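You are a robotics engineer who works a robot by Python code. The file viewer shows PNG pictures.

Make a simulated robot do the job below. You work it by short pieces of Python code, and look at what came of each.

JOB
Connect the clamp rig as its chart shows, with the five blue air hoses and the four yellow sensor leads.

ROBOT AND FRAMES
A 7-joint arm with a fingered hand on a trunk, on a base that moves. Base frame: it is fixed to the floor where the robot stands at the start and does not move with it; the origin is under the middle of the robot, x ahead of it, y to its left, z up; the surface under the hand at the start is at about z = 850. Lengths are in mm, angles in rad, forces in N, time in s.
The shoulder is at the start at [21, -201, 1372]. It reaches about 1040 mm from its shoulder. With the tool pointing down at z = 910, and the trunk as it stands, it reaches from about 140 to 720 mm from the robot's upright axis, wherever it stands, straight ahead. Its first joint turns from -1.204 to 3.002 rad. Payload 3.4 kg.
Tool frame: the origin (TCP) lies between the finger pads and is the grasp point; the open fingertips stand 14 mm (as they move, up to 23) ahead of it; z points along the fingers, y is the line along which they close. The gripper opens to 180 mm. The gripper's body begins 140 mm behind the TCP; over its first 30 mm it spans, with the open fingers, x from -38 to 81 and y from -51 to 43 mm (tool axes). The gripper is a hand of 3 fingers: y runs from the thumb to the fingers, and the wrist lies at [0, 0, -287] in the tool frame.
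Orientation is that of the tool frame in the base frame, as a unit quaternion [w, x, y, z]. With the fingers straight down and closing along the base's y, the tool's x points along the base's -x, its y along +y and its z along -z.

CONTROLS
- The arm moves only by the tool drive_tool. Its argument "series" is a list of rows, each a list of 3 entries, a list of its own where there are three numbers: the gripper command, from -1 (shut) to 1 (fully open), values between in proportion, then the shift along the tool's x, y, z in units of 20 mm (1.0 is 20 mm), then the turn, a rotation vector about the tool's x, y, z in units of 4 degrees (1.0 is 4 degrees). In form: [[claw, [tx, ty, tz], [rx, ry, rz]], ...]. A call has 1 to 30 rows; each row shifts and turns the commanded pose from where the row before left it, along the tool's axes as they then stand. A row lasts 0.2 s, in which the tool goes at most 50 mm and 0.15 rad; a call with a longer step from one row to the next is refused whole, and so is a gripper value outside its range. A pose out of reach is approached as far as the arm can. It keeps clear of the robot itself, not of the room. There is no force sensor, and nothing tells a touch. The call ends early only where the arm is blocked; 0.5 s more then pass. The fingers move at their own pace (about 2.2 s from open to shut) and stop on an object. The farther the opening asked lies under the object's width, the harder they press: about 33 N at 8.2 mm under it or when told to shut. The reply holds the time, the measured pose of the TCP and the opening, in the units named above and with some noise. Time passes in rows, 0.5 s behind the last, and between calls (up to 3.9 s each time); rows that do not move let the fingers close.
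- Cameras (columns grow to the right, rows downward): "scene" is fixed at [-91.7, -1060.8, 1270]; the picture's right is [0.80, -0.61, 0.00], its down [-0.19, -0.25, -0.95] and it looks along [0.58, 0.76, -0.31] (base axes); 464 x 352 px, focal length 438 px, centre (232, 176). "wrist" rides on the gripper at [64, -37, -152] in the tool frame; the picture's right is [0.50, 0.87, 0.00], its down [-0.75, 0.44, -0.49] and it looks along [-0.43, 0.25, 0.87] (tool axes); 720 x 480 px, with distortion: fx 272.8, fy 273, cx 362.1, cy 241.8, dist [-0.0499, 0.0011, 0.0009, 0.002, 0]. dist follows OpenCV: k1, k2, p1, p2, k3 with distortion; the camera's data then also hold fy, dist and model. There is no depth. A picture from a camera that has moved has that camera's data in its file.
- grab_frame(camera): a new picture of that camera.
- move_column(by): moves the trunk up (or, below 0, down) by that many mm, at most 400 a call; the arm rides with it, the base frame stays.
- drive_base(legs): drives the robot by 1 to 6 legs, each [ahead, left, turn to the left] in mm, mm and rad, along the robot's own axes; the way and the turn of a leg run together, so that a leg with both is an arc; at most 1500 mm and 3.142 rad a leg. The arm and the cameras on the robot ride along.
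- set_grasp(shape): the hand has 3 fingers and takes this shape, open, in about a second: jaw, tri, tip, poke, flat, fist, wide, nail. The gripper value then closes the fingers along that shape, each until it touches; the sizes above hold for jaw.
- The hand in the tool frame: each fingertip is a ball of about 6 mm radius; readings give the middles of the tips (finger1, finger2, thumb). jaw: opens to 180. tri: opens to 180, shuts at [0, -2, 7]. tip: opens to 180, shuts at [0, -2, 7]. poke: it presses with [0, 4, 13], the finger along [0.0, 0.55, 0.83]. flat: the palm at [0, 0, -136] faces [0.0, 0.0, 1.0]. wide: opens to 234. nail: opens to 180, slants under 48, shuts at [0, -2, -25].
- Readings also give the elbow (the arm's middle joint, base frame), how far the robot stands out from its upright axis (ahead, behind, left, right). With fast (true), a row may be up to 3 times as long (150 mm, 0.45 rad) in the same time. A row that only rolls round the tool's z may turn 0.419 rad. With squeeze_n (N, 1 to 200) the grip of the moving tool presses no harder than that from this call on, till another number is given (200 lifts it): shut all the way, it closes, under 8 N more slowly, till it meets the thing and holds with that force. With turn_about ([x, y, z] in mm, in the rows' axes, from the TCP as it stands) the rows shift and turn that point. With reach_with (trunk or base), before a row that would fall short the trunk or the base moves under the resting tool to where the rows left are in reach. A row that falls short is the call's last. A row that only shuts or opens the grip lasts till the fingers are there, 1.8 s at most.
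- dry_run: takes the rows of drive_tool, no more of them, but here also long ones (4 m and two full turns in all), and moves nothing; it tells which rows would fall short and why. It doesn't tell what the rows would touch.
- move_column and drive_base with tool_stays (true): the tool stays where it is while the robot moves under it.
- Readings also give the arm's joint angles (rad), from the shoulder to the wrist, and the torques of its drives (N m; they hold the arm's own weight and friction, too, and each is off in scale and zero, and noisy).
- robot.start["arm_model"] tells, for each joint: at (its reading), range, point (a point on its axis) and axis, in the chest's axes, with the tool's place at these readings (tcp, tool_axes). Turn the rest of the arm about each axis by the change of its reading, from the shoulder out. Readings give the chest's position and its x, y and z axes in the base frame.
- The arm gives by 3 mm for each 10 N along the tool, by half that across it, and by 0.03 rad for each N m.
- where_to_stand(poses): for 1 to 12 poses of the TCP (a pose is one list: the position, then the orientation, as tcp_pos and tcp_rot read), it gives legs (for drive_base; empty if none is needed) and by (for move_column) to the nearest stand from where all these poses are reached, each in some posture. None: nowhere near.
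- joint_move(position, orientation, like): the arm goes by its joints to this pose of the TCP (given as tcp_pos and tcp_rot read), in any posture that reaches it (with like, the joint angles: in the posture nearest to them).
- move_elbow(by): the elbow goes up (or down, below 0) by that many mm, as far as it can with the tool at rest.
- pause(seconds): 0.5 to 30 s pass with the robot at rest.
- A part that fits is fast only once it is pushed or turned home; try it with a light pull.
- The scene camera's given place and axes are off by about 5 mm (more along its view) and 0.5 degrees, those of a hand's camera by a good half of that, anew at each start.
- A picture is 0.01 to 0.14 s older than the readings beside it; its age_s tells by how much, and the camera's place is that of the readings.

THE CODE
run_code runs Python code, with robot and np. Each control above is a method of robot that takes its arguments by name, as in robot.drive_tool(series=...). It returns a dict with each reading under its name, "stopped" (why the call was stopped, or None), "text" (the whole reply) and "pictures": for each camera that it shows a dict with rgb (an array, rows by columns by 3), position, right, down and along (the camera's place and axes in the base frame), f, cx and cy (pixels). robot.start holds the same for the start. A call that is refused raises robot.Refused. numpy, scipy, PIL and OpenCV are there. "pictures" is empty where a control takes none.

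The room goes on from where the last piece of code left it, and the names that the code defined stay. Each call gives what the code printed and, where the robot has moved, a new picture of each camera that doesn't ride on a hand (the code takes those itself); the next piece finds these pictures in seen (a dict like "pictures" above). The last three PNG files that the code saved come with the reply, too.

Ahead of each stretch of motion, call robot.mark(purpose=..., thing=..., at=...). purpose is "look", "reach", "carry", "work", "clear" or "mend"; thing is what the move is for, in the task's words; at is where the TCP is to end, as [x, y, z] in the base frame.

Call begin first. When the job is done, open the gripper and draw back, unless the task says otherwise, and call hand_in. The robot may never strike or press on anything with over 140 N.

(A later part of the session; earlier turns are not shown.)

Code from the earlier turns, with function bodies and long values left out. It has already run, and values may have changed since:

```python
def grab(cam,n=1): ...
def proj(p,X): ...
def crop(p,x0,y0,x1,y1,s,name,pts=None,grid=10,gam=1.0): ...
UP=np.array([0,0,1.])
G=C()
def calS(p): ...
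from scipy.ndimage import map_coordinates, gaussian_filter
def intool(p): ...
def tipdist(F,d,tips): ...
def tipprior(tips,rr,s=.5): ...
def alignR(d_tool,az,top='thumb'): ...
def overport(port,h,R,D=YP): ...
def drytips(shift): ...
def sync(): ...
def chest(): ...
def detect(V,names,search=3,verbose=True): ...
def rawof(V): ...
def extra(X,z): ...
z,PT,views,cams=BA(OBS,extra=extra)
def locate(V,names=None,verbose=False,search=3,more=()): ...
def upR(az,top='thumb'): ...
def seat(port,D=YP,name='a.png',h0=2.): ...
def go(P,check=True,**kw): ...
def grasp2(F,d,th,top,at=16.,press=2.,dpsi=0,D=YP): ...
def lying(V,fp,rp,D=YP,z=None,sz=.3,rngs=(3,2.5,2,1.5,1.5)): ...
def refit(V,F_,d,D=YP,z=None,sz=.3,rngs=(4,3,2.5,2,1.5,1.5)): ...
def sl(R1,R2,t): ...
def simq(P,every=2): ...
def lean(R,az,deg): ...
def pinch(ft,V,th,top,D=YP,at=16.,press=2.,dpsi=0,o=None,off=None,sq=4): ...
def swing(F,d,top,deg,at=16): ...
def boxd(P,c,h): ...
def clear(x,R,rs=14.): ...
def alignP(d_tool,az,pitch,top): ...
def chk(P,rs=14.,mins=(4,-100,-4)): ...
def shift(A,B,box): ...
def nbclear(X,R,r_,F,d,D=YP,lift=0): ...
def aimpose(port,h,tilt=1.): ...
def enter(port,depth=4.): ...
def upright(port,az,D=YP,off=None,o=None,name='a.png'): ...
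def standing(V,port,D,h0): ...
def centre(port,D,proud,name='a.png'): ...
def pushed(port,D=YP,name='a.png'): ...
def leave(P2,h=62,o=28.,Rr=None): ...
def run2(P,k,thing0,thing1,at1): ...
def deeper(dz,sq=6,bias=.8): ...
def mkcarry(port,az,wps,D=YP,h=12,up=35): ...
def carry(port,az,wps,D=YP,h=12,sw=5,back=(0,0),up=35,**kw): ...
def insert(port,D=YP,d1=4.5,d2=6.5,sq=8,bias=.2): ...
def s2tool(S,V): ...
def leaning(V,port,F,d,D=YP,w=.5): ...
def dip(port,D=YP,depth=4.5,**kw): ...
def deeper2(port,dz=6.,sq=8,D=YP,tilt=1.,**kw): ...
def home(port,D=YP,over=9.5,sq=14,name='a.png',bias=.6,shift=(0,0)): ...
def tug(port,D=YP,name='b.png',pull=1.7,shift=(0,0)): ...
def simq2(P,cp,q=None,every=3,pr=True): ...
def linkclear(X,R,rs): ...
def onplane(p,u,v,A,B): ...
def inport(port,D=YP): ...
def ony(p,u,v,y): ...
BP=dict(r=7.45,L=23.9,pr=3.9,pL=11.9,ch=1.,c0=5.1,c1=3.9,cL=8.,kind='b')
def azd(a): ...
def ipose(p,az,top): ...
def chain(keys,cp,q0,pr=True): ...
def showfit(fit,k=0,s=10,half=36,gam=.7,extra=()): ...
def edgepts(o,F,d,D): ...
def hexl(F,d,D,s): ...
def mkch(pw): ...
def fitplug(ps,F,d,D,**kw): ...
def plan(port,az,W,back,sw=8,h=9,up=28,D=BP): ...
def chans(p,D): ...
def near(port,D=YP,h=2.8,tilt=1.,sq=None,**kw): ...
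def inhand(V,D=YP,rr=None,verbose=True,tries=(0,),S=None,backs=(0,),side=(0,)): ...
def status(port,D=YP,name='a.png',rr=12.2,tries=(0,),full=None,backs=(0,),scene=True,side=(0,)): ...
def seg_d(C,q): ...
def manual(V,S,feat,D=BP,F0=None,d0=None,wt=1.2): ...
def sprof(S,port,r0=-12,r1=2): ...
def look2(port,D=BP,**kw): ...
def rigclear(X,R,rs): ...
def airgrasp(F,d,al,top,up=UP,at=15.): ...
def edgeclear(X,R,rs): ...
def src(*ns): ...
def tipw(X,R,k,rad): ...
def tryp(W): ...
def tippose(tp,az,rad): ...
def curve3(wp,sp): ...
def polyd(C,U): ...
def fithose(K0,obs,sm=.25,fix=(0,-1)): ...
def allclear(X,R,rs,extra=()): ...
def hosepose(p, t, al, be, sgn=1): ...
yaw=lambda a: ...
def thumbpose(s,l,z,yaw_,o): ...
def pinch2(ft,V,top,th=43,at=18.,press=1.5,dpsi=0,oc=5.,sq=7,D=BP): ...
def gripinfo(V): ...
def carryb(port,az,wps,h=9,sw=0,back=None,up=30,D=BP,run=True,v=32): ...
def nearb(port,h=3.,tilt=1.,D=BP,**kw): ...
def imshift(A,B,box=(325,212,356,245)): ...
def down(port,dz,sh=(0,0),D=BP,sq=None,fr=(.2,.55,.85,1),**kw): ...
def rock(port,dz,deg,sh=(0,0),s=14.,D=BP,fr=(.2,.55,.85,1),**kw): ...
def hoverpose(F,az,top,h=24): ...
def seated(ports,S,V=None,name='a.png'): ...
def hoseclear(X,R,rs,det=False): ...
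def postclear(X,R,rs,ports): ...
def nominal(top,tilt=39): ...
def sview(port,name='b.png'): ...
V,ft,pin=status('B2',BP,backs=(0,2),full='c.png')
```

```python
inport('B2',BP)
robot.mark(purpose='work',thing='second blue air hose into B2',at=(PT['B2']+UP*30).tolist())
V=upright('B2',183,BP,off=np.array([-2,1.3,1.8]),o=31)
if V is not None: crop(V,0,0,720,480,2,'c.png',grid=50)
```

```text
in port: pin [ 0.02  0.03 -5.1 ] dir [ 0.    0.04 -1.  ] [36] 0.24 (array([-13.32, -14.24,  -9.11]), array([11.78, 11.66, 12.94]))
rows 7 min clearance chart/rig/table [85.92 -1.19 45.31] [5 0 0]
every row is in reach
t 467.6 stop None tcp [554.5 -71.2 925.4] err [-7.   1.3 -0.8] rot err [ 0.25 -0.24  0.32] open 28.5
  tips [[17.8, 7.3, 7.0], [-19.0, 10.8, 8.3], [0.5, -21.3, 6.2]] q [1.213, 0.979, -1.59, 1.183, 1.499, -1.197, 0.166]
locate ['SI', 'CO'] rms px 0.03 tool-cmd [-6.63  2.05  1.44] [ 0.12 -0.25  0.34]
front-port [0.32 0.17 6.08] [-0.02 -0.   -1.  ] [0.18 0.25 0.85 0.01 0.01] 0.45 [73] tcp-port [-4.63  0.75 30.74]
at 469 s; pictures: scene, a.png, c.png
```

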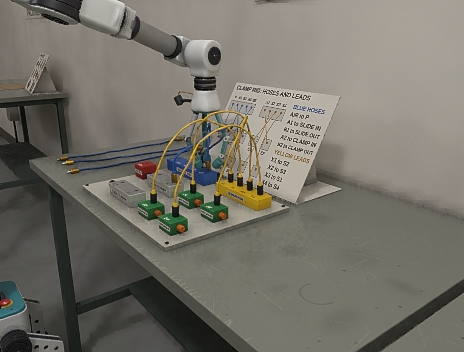

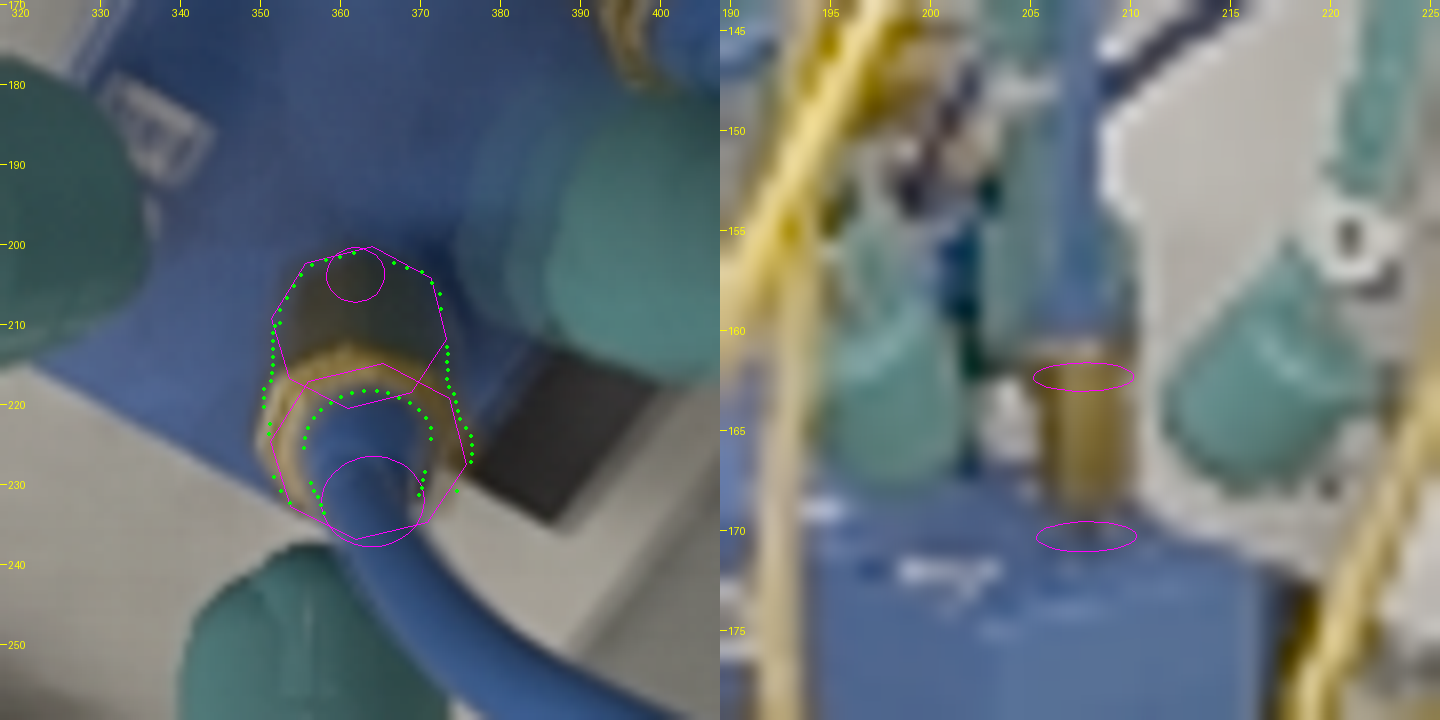

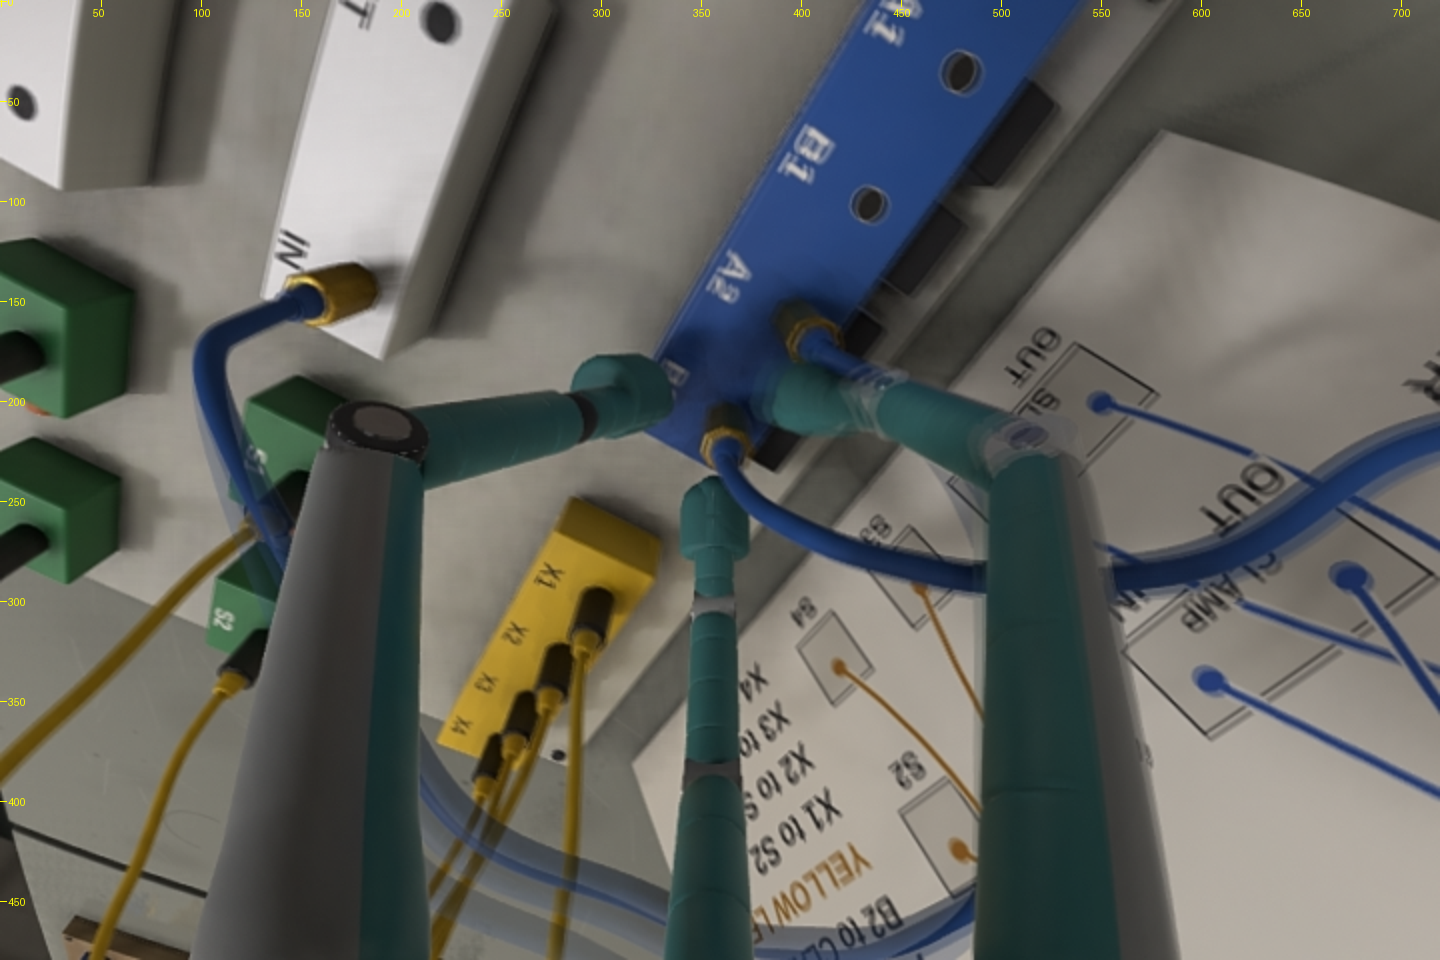

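```python
V=centre('B2',BP,6.2);crop(V,0,0,720,480,2,'c.png',grid=50);print(V['tips'])
S=G.S;crop(S,130,70,290,210,8,'b.png',grid=10,gam=.8)
```

```text
locate ['SI', 'CO', 'B1', 'A1'] rms px 0.13 tool-cmd [-5.85  1.98  1.59] [ 0.13 -0.28  0.23]
front-port [0.02 0.47 7.04] [ 0.   -0.01 -1.  ] [0.17 0.26 0.83 0.01 0.  ] 0.3 [87] tcp-port [-3.85  0.68 30.89]
[[ 17.8   7.3   7. ]
 [-19.   10.8   8.3]
 [  0.5 -21.3   6.2]]
at 469 s; pictures: a.png, c.png, b.png
```

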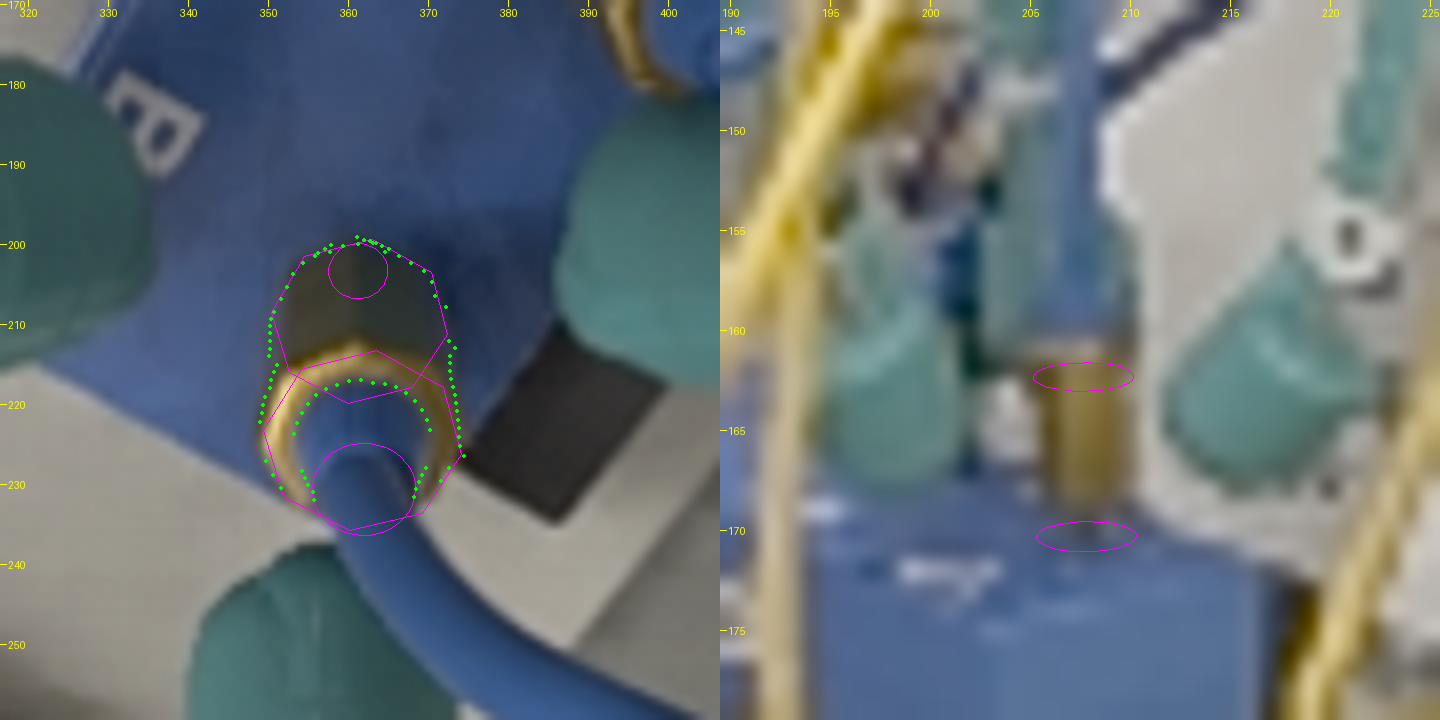

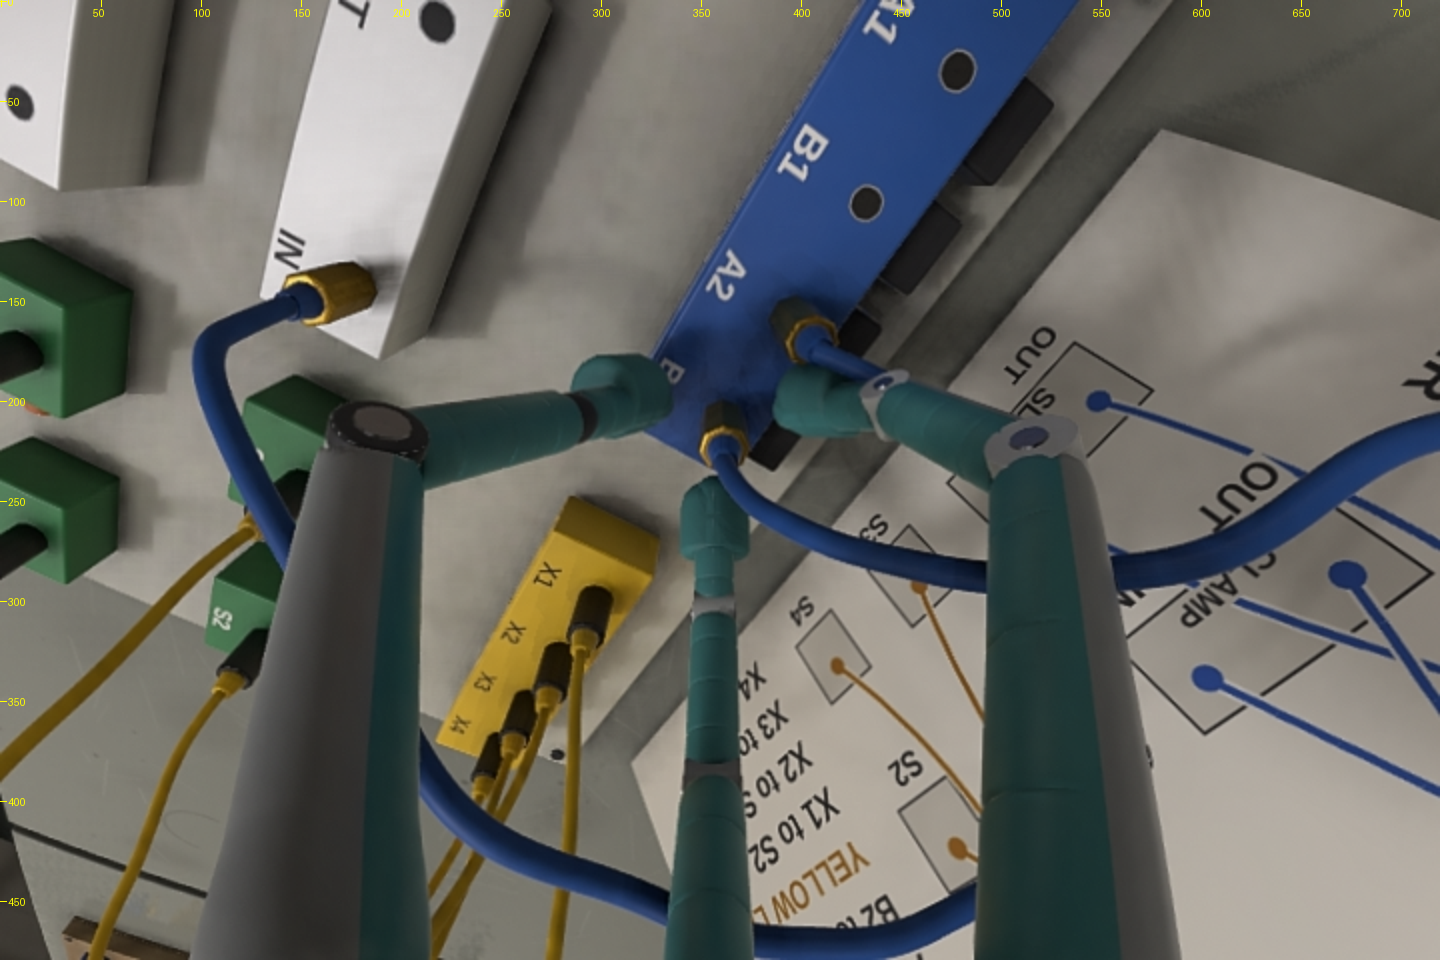

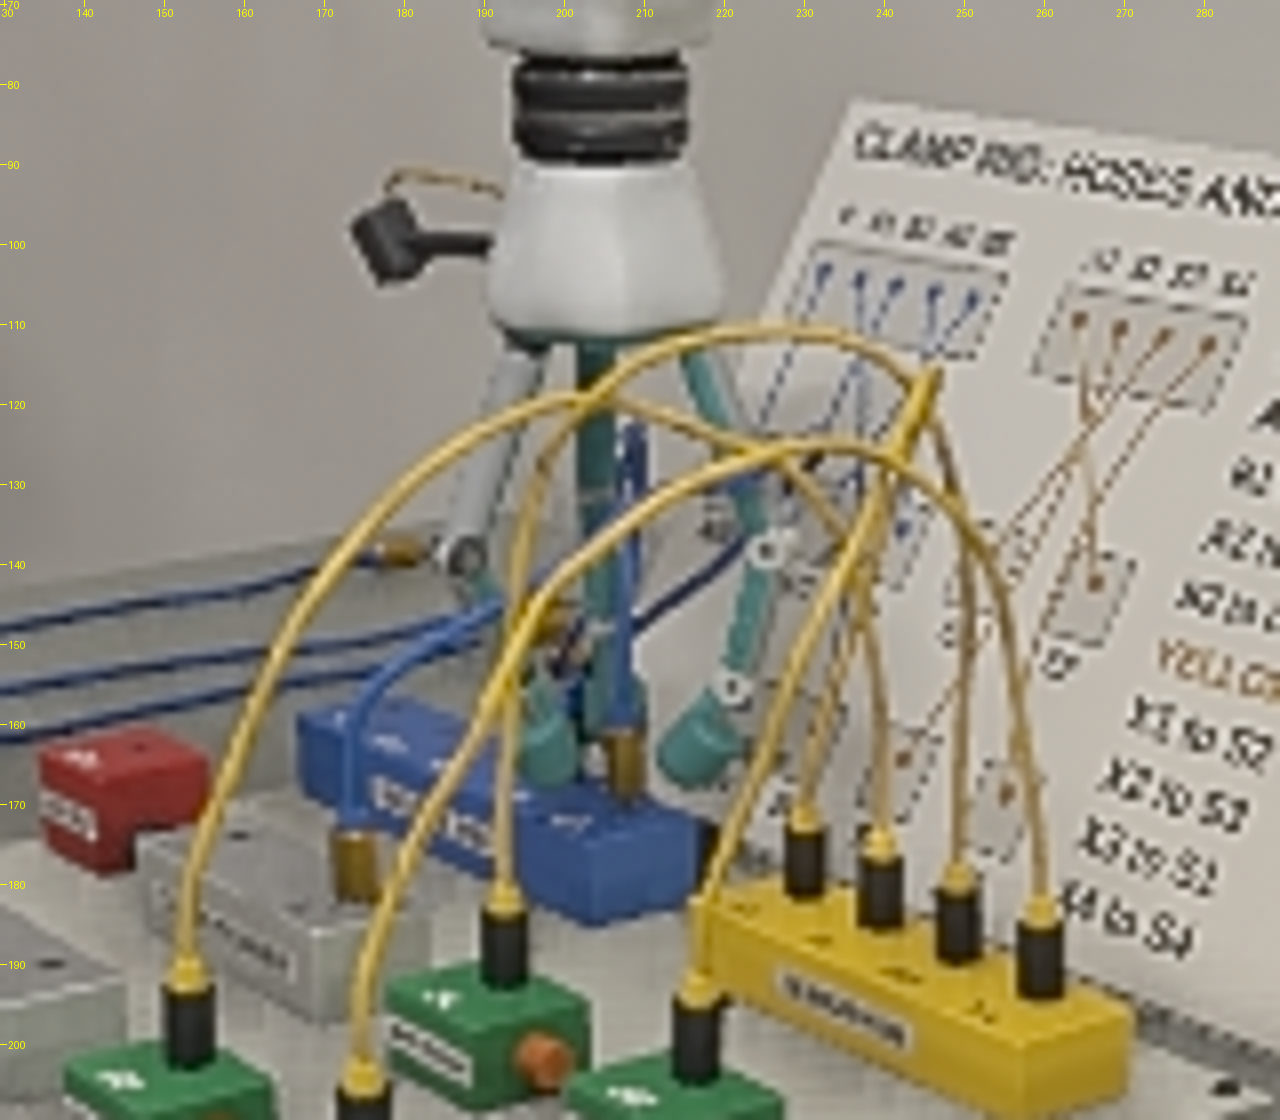

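```python
G.proud=6.5
V=home('B2',BP,over=8,sq=14);print(V['tips']);crop(V,0,0,720,480,2,'c.png',grid=50)
```

```text
t 470.9 stop None tcp [563.7 -70.4 921.7] err [-1.02  2.83 10.  ] rot err [ 0.47 -0.75 -0.08] open 14.7
  tips [[7.8, 5.0, 6.4], [-7.1, 6.9, 6.4], [0.1, -12.8, 6.0]] q [1.204, 0.939, -1.576, 1.107, 1.51, -1.197, 0.134]
locate ['B1', 'A1'] rms px 0.02 tool-cmd [-1.41  4.01 11.63] [ 0.46 -0.71 -0.18]
tcp-port [ 3.8   1.98 26.43] hand sank 4.5 (was proud 6.5), force about 33 N | fit [0.46 0.1  3.75] [-0.13 -0.01 -0.99]
[[  7.8   5.    6.4]
 [ -7.1   6.9   6.4]
 [  0.1 -12.8   6. ]]
at 471 s; pictures: scene, a.png, c.png
```

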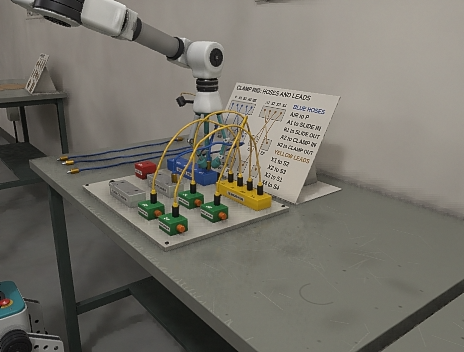

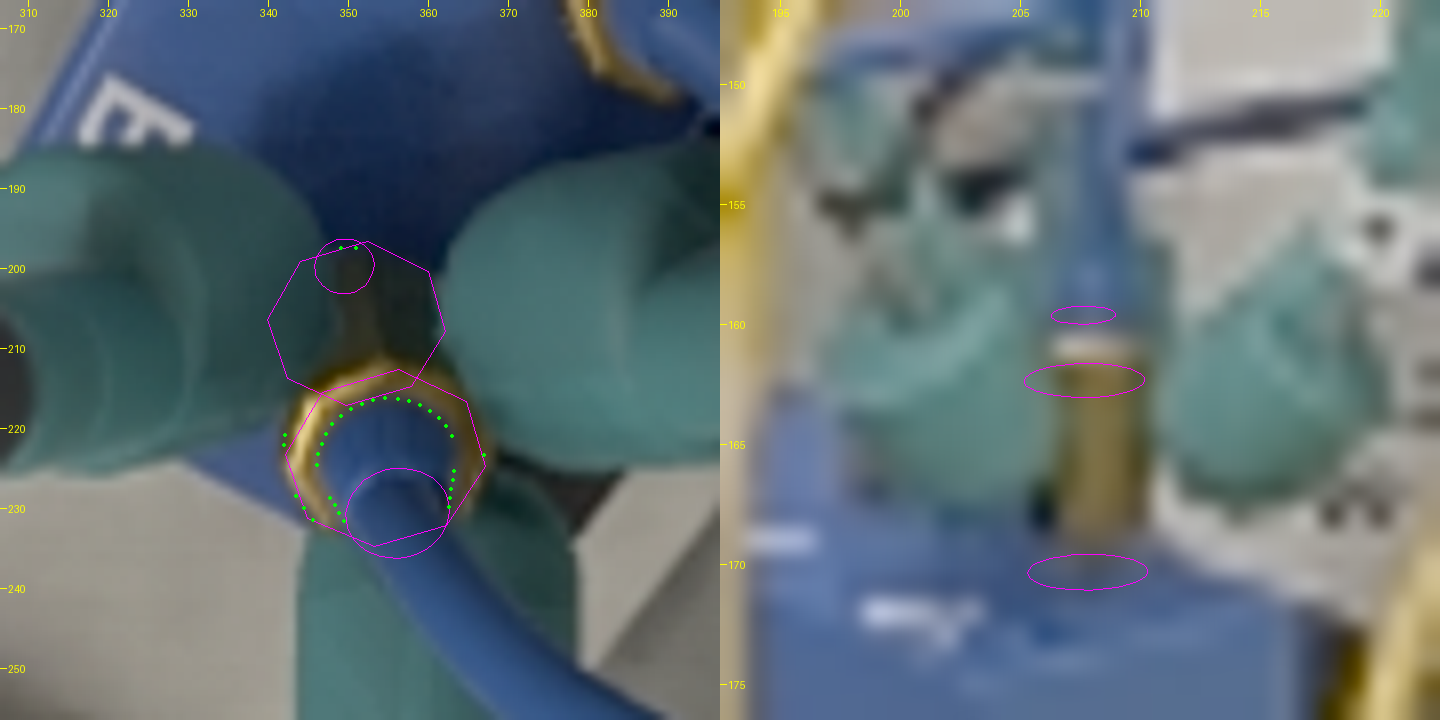

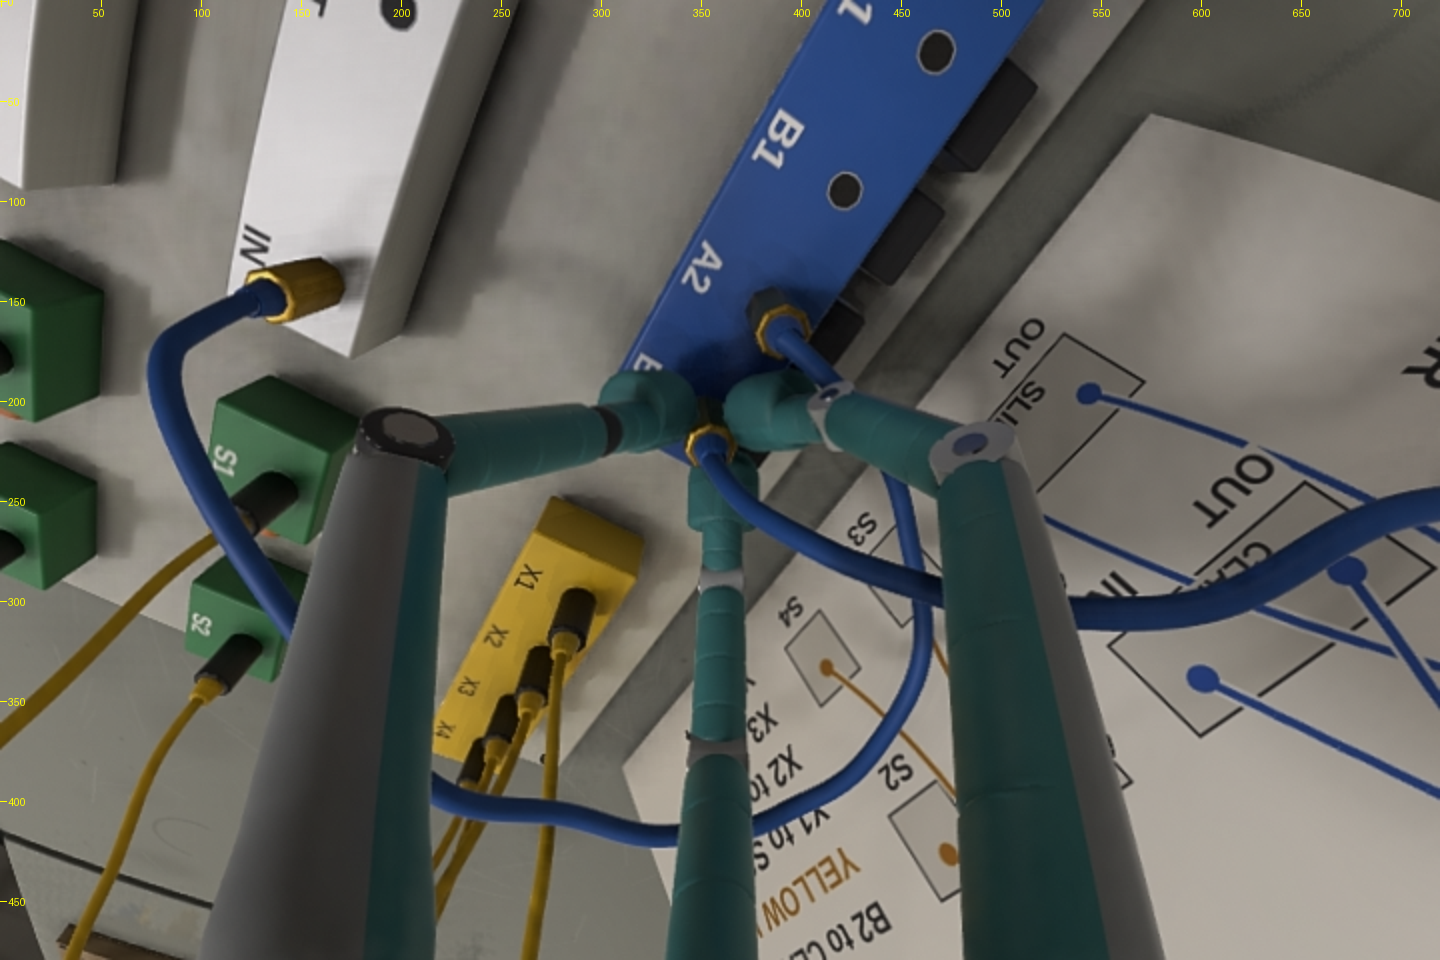

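```python
X=G.x.copy();s=np.array([-4.0,-1.6,0.])
go([(X+s*t+UP*u,G.R,0.) for t,u in((.35,.8),(.7,1.2),(1,1.0),(1,.5))],squeeze_n=14)
V=pushed('B2',BP);print(V['tips'])
```

```text
t 472.2 stop None tcp [562.  -70.7 921.6] err [1.28 4.13 9.4 ] rot err [ 0.64 -0.91 -0.08] open 14.7
  tips [[7.2, 6.0, 6.2], [-6.7, 7.7, 6.2], [0.0, -12.1, 5.8]] q [1.203, 0.948, -1.574, 1.121, 1.508, -1.192, 0.14]
locate ['B1', 'A1'] rms px 0.06 tool-cmd [ 1.6   5.23 10.98] [ 0.49 -0.98 -0.08]
tcp-port [ 2.82  1.59 26.28] hand sank 4.6 (was proud 6.5), force about 31 N | fit [ 0.32 -0.03  3.41] [-0.1  0.  -1. ]
[[  7.2   6.    6.2]
 [ -6.7   7.7   6.2]
 [  0.  -12.1   5.8]]
at 472 s; pictures: scene, a.png
```

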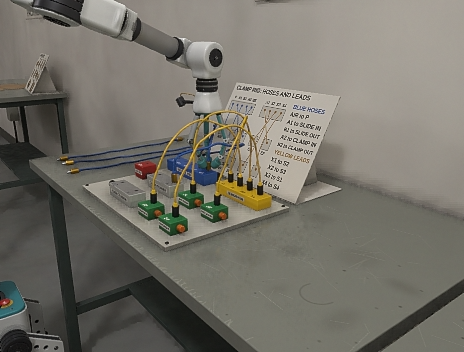

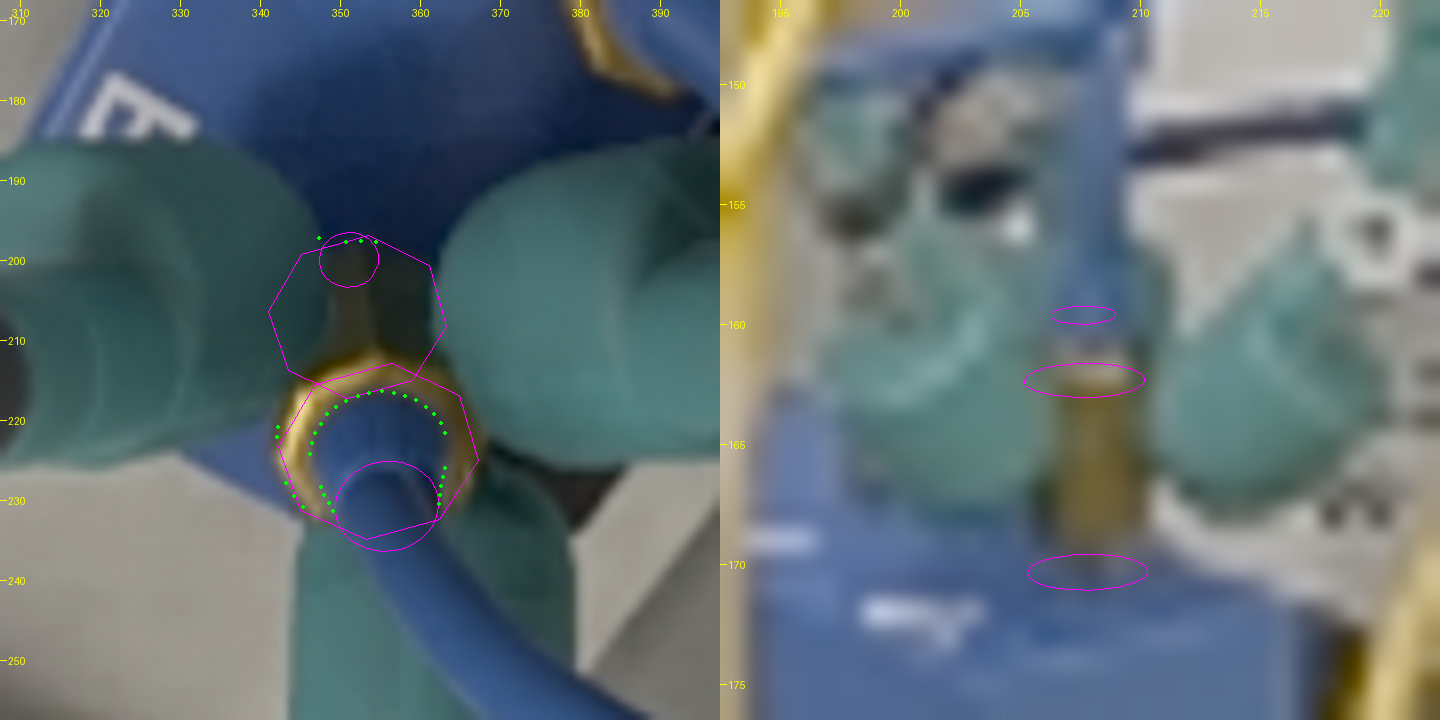

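```python
X=G.x.copy();s=np.array([-4.0,-2.0,0.])
go([(X+s*t+UP*u,G.R,0.) for t,u in((.35,.6),(.7,1.0),(1,1.0),(1,.6))],squeeze_n=14)
V=pushed('B2',BP);print(V['tips'])
```

```text
t 473.4 stop None tcp [560.6 -70.8 922.9] err [ 3.88  6.03 10.1 ] rot err [ 0.73 -1.31 -0.  ] open 14.4
  tips [[7.2, 6.0, 6.2], [-6.7, 7.7, 6.2], [0.0, -12.1, 5.8]] q [1.199, 0.962, -1.573, 1.14, 1.504, -1.185, 0.147]
locate ['B1', 'A1'] rms px 0.06 tool-cmd [ 3.5   6.3  10.38] [ 0.55 -1.2  -0.17]
tcp-port [ 0.72  0.66 26.28] hand sank 4.6 (was proud 6.5), force about 29 N | fit [ 0.04 -0.2   3.14] [-0.02  0.05 -1.  ]
[[  7.2   6.    6.2]
 [ -6.7   7.7   6.2]
 [  0.  -12.1   5.8]]
at 474 s; pictures: scene, a.png
```

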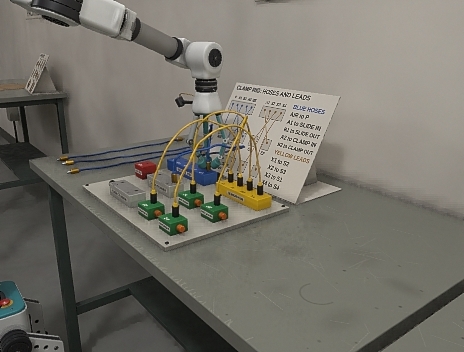

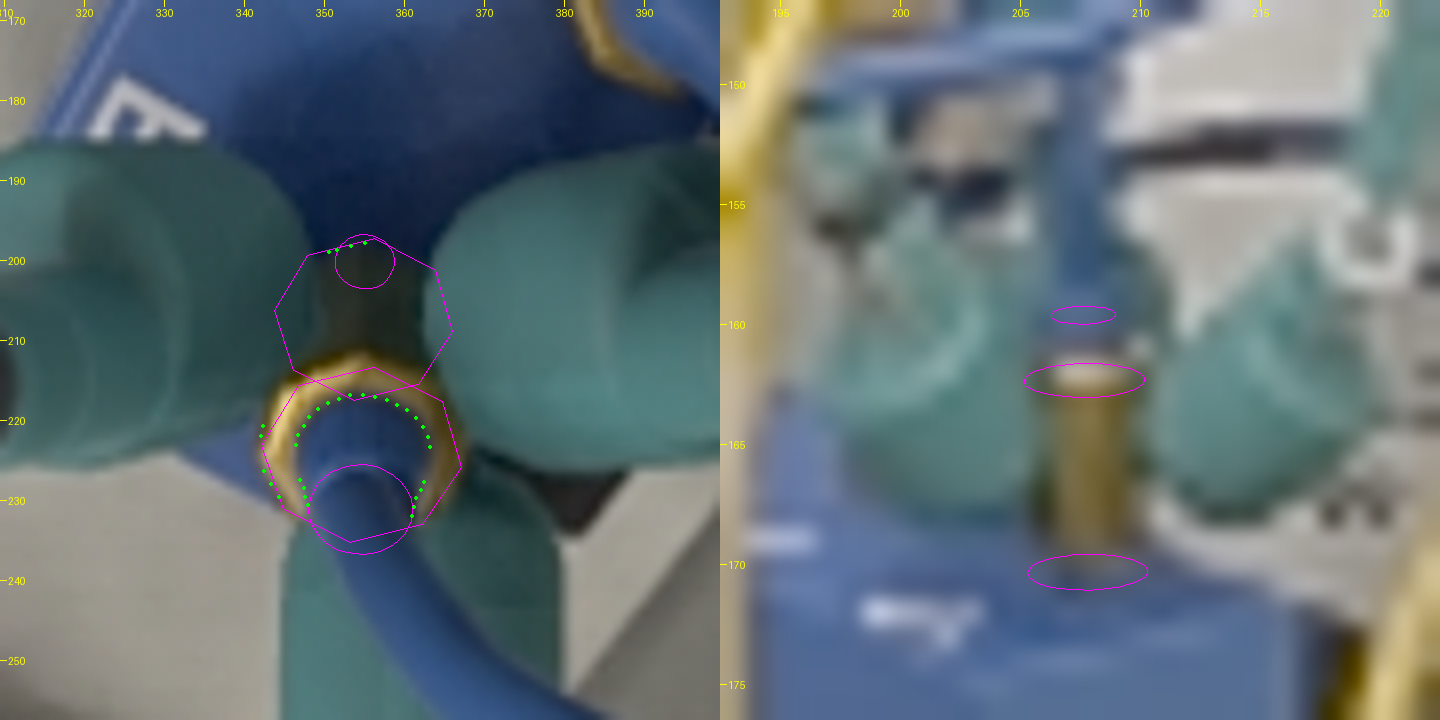

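```python
X=G.x.copy();s=np.array([-.3,3.0,0.])
go([(X+s*t+UP*u,G.R,0.) for t,u in((.35,.3),(.7,.3),(1,0),(1,-.3))],squeeze_n=14)
V=pushed('B2',BP);print(V['tips'])
```

```text
t 474.4 stop None tcp [559.8 -70.  922.1] err [3.38 3.83 9.6 ] rot err [ 0.48 -1.24 -0.24] open 14.4
  tips [[6.8, 7.0, 5.7], [-6.7, 7.7, 6.2], [0.0, -12.1, 5.8]] q [1.197, 0.967, -1.573, 1.154, 1.499, -1.185, 0.159]
locate ['CO', 'B1', 'A1'] rms px 0.03 tool-cmd [ 2.97  4.71 10.31] [ 0.45 -1.16 -0.33]
tcp-port [-0.11  2.08 25.91] hand sank 5.0 (was proud 6.5), force about 29 N | fit [-0.09 -0.1   2.27] [ 0.   -0.01 -1.  ]
[[  6.8   7.    5.7]
 [ -6.7   7.7   6.2]
 [  0.  -12.1   5.8]]
at 475 s; pictures: scene, a.png
```

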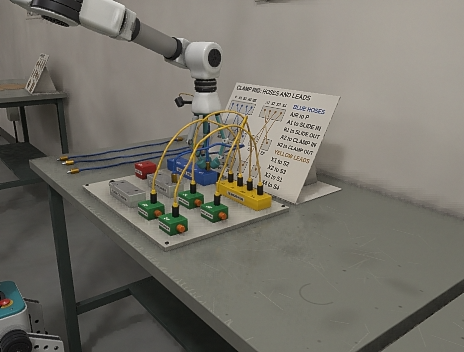

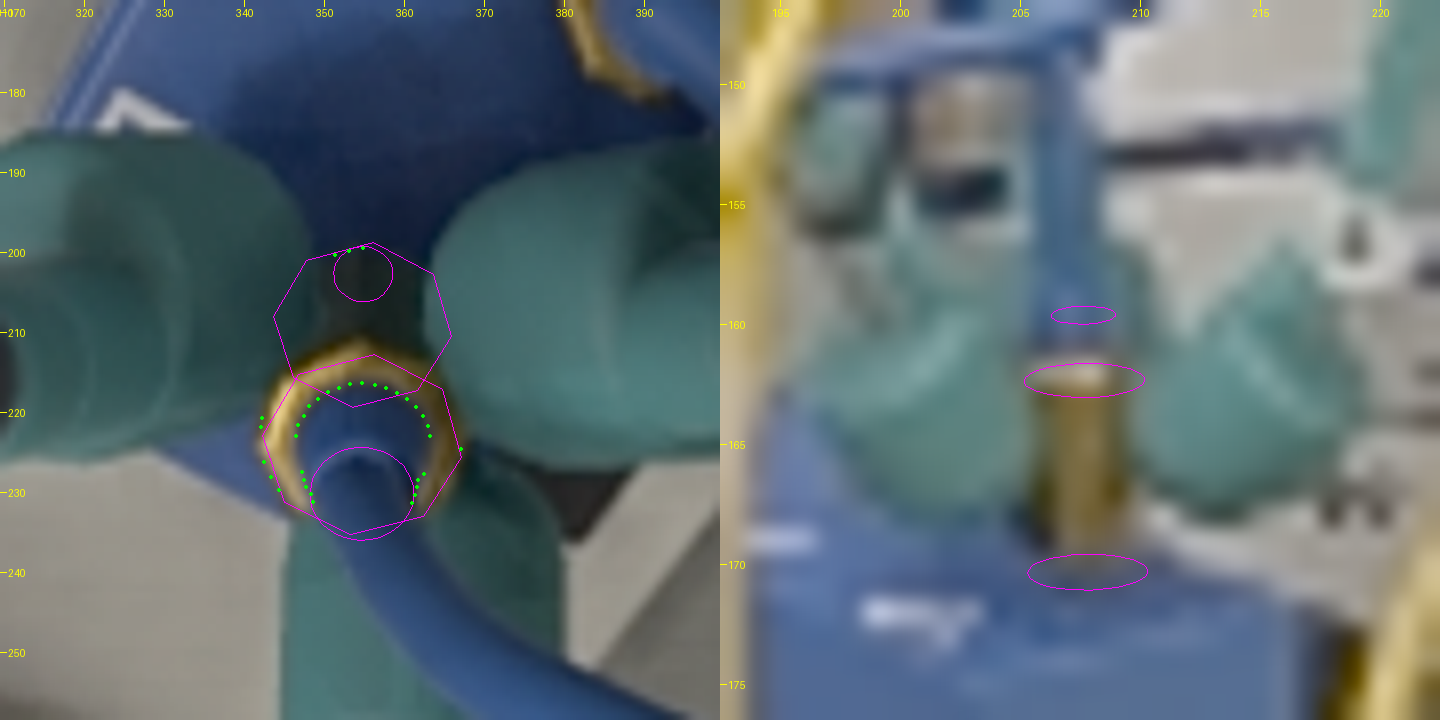

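```python
X=G.x.copy();s=np.array([-.6,-.5,-3.5])
go([(X+s*t,G.R,0.) for t in(.3,.65,.9,1)],squeeze_n=16)
V=pushed('B2',BP);print(V['tips'])
```

```text
t 475.7 stop None tcp [560.  -70.2 920.7] err [ 4.18  4.13 11.7 ] rot err [ 0.57 -1.48 -0.16] open 14.3
  tips [[6.8, 7.0, 5.7], [-6.7, 7.7, 6.2], [0.0, -12.1, 5.8]] q [1.196, 0.965, -1.571, 1.15, 1.497, -1.182, 0.157]
locate ['B1', 'A1'] rms px 0.08 tool-cmd [ 3.77  5.4  13.12] [ 0.48 -1.28 -0.12]
tcp-port [ 0.09  2.26 25.22] hand sank 5.7 (was proud 6.5), force about 38 N | fit [-0.06 -0.11  2.23] [-0.01 -0.01 -1.  ]
[[  6.8   7.    5.7]
 [ -6.7   7.7   6.2]
 [  0.  -12.1   5.8]]
at 476 s; pictures: scene, a.png
```

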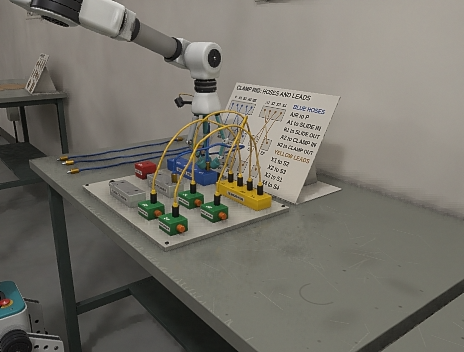

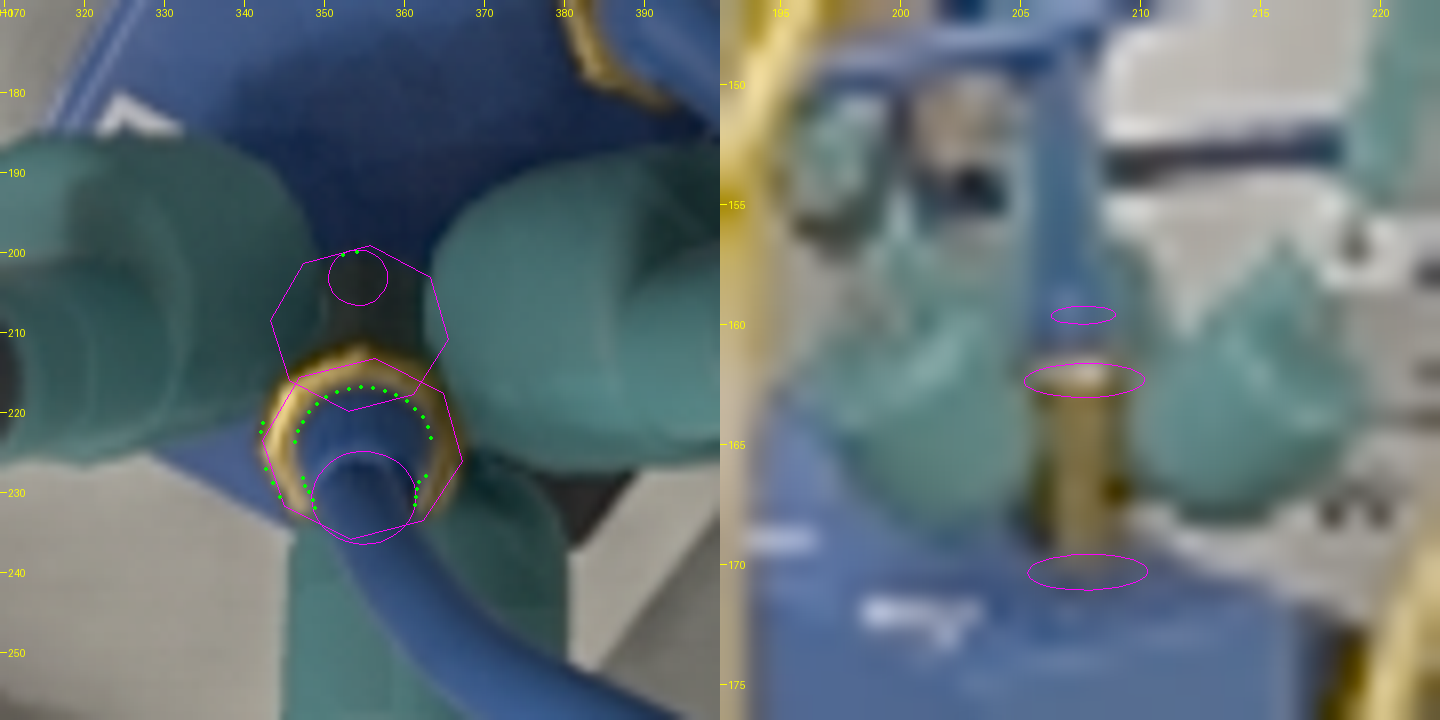

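```python
V=G.V;S=calS(grab('scene',64))
for k in('B2','A2','CI'):
    f=standing(V,k,BP,1.);print(k,f['F']-PT[k],f['d'],f['n'],round(f['rms'],2))
seated(['B2','CI'],S,V,'a.png')
for k in('B2','CI'):
    hs=np.arange(-4,40,1.5);u=proj(S,PT[k]+hs[:,None]*UP)
    col=np.array([np.mean([[map_coordinates(S['rgb'][...,c].astype(float),[[v],[x+dx]],order=1)[0] for c in range(3)] for dx in(-.7,0,.7)],0) for x,v in u])
    print(k,[(float(h),int(c[0]-c[2]),int(c.mean())) for h,c in zip(hs,col)])
crop(V,280,130,460,280,8,'b.png',grid=10,gam=.6)
crop(S,170,110,250,180,16,'c.png',grid=10,gam=.8)
```

```text
B2 [-0.06 -0.11  2.23] [-0.01 -0.01 -1.  ] [34] 0.28
A2 [-0.45  0.23  5.21] [-0.01 -0.02 -1.  ] [72] 0.39
CI [ 0.28 -0.36 -0.29] [ 0.03  0.03 -1.  ] [81] 0.41
B2 [(-4.0, -44, 53), (-2.5, -33, 46), (-1.0, -20, 46), (0.5, -6, 49), (2.0, 7, 50), (3.5, 21, 51), (5.0, 31, 51), (6.5, 38, 51), (8.0, 41, 49), (9.5, 41, 47), (11.0, 42, 48), (12.5, 41, 48), (14.0, 41, 50), (15.5, 40, 52), (17.0, 42, 54), (18.5, 44, 56), (20.0, 46, 55), (21.5, 47, 54), (23.0, 40, 77), (24.5, 31, 106), (26.0, 11, 86), (27.5, -10, 58), (29.0, -28, 58), (30.5, -45, 61), (32.0, -52, 64), (33.5, -57, 67), (35.0, -54, 62), (36.5, -52, 57), (38.0, -48, 58), (39.5, -45, 60)]
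CI [(-4.0, 21, 88), (-2.5, 27, 58), (-1.0, 35, 46), (0.5, 44, 42), (2.0, 50, 45), (3.5, 56, 49), (5.0, 58, 49), (6.5, 60, 50), (8.0, 62, 51), (9.5, 63, 53), (11.0, 65, 54), (12.5, 67, 55), (14.0, 69, 55), (15.5, 69, 55), (17.0, 67, 56), (18.5, 56, 83), (20.0, 41, 121), (21.5, 13, 97), (23.0, -16, 65), (24.5, -38, 69), (26.0, -57, 73), (27.5, -63, 77), (29.0, -66, 76), (30.5, -65, 65), (32.0, -64, 60), (33.5, -63, 59), (35.0, -62, 59), (36.5, -62, 60), (38.0, -62, 61), (39.5, -63, 62)]
at 476 s; pictures: a.png, b.png, c.png
```

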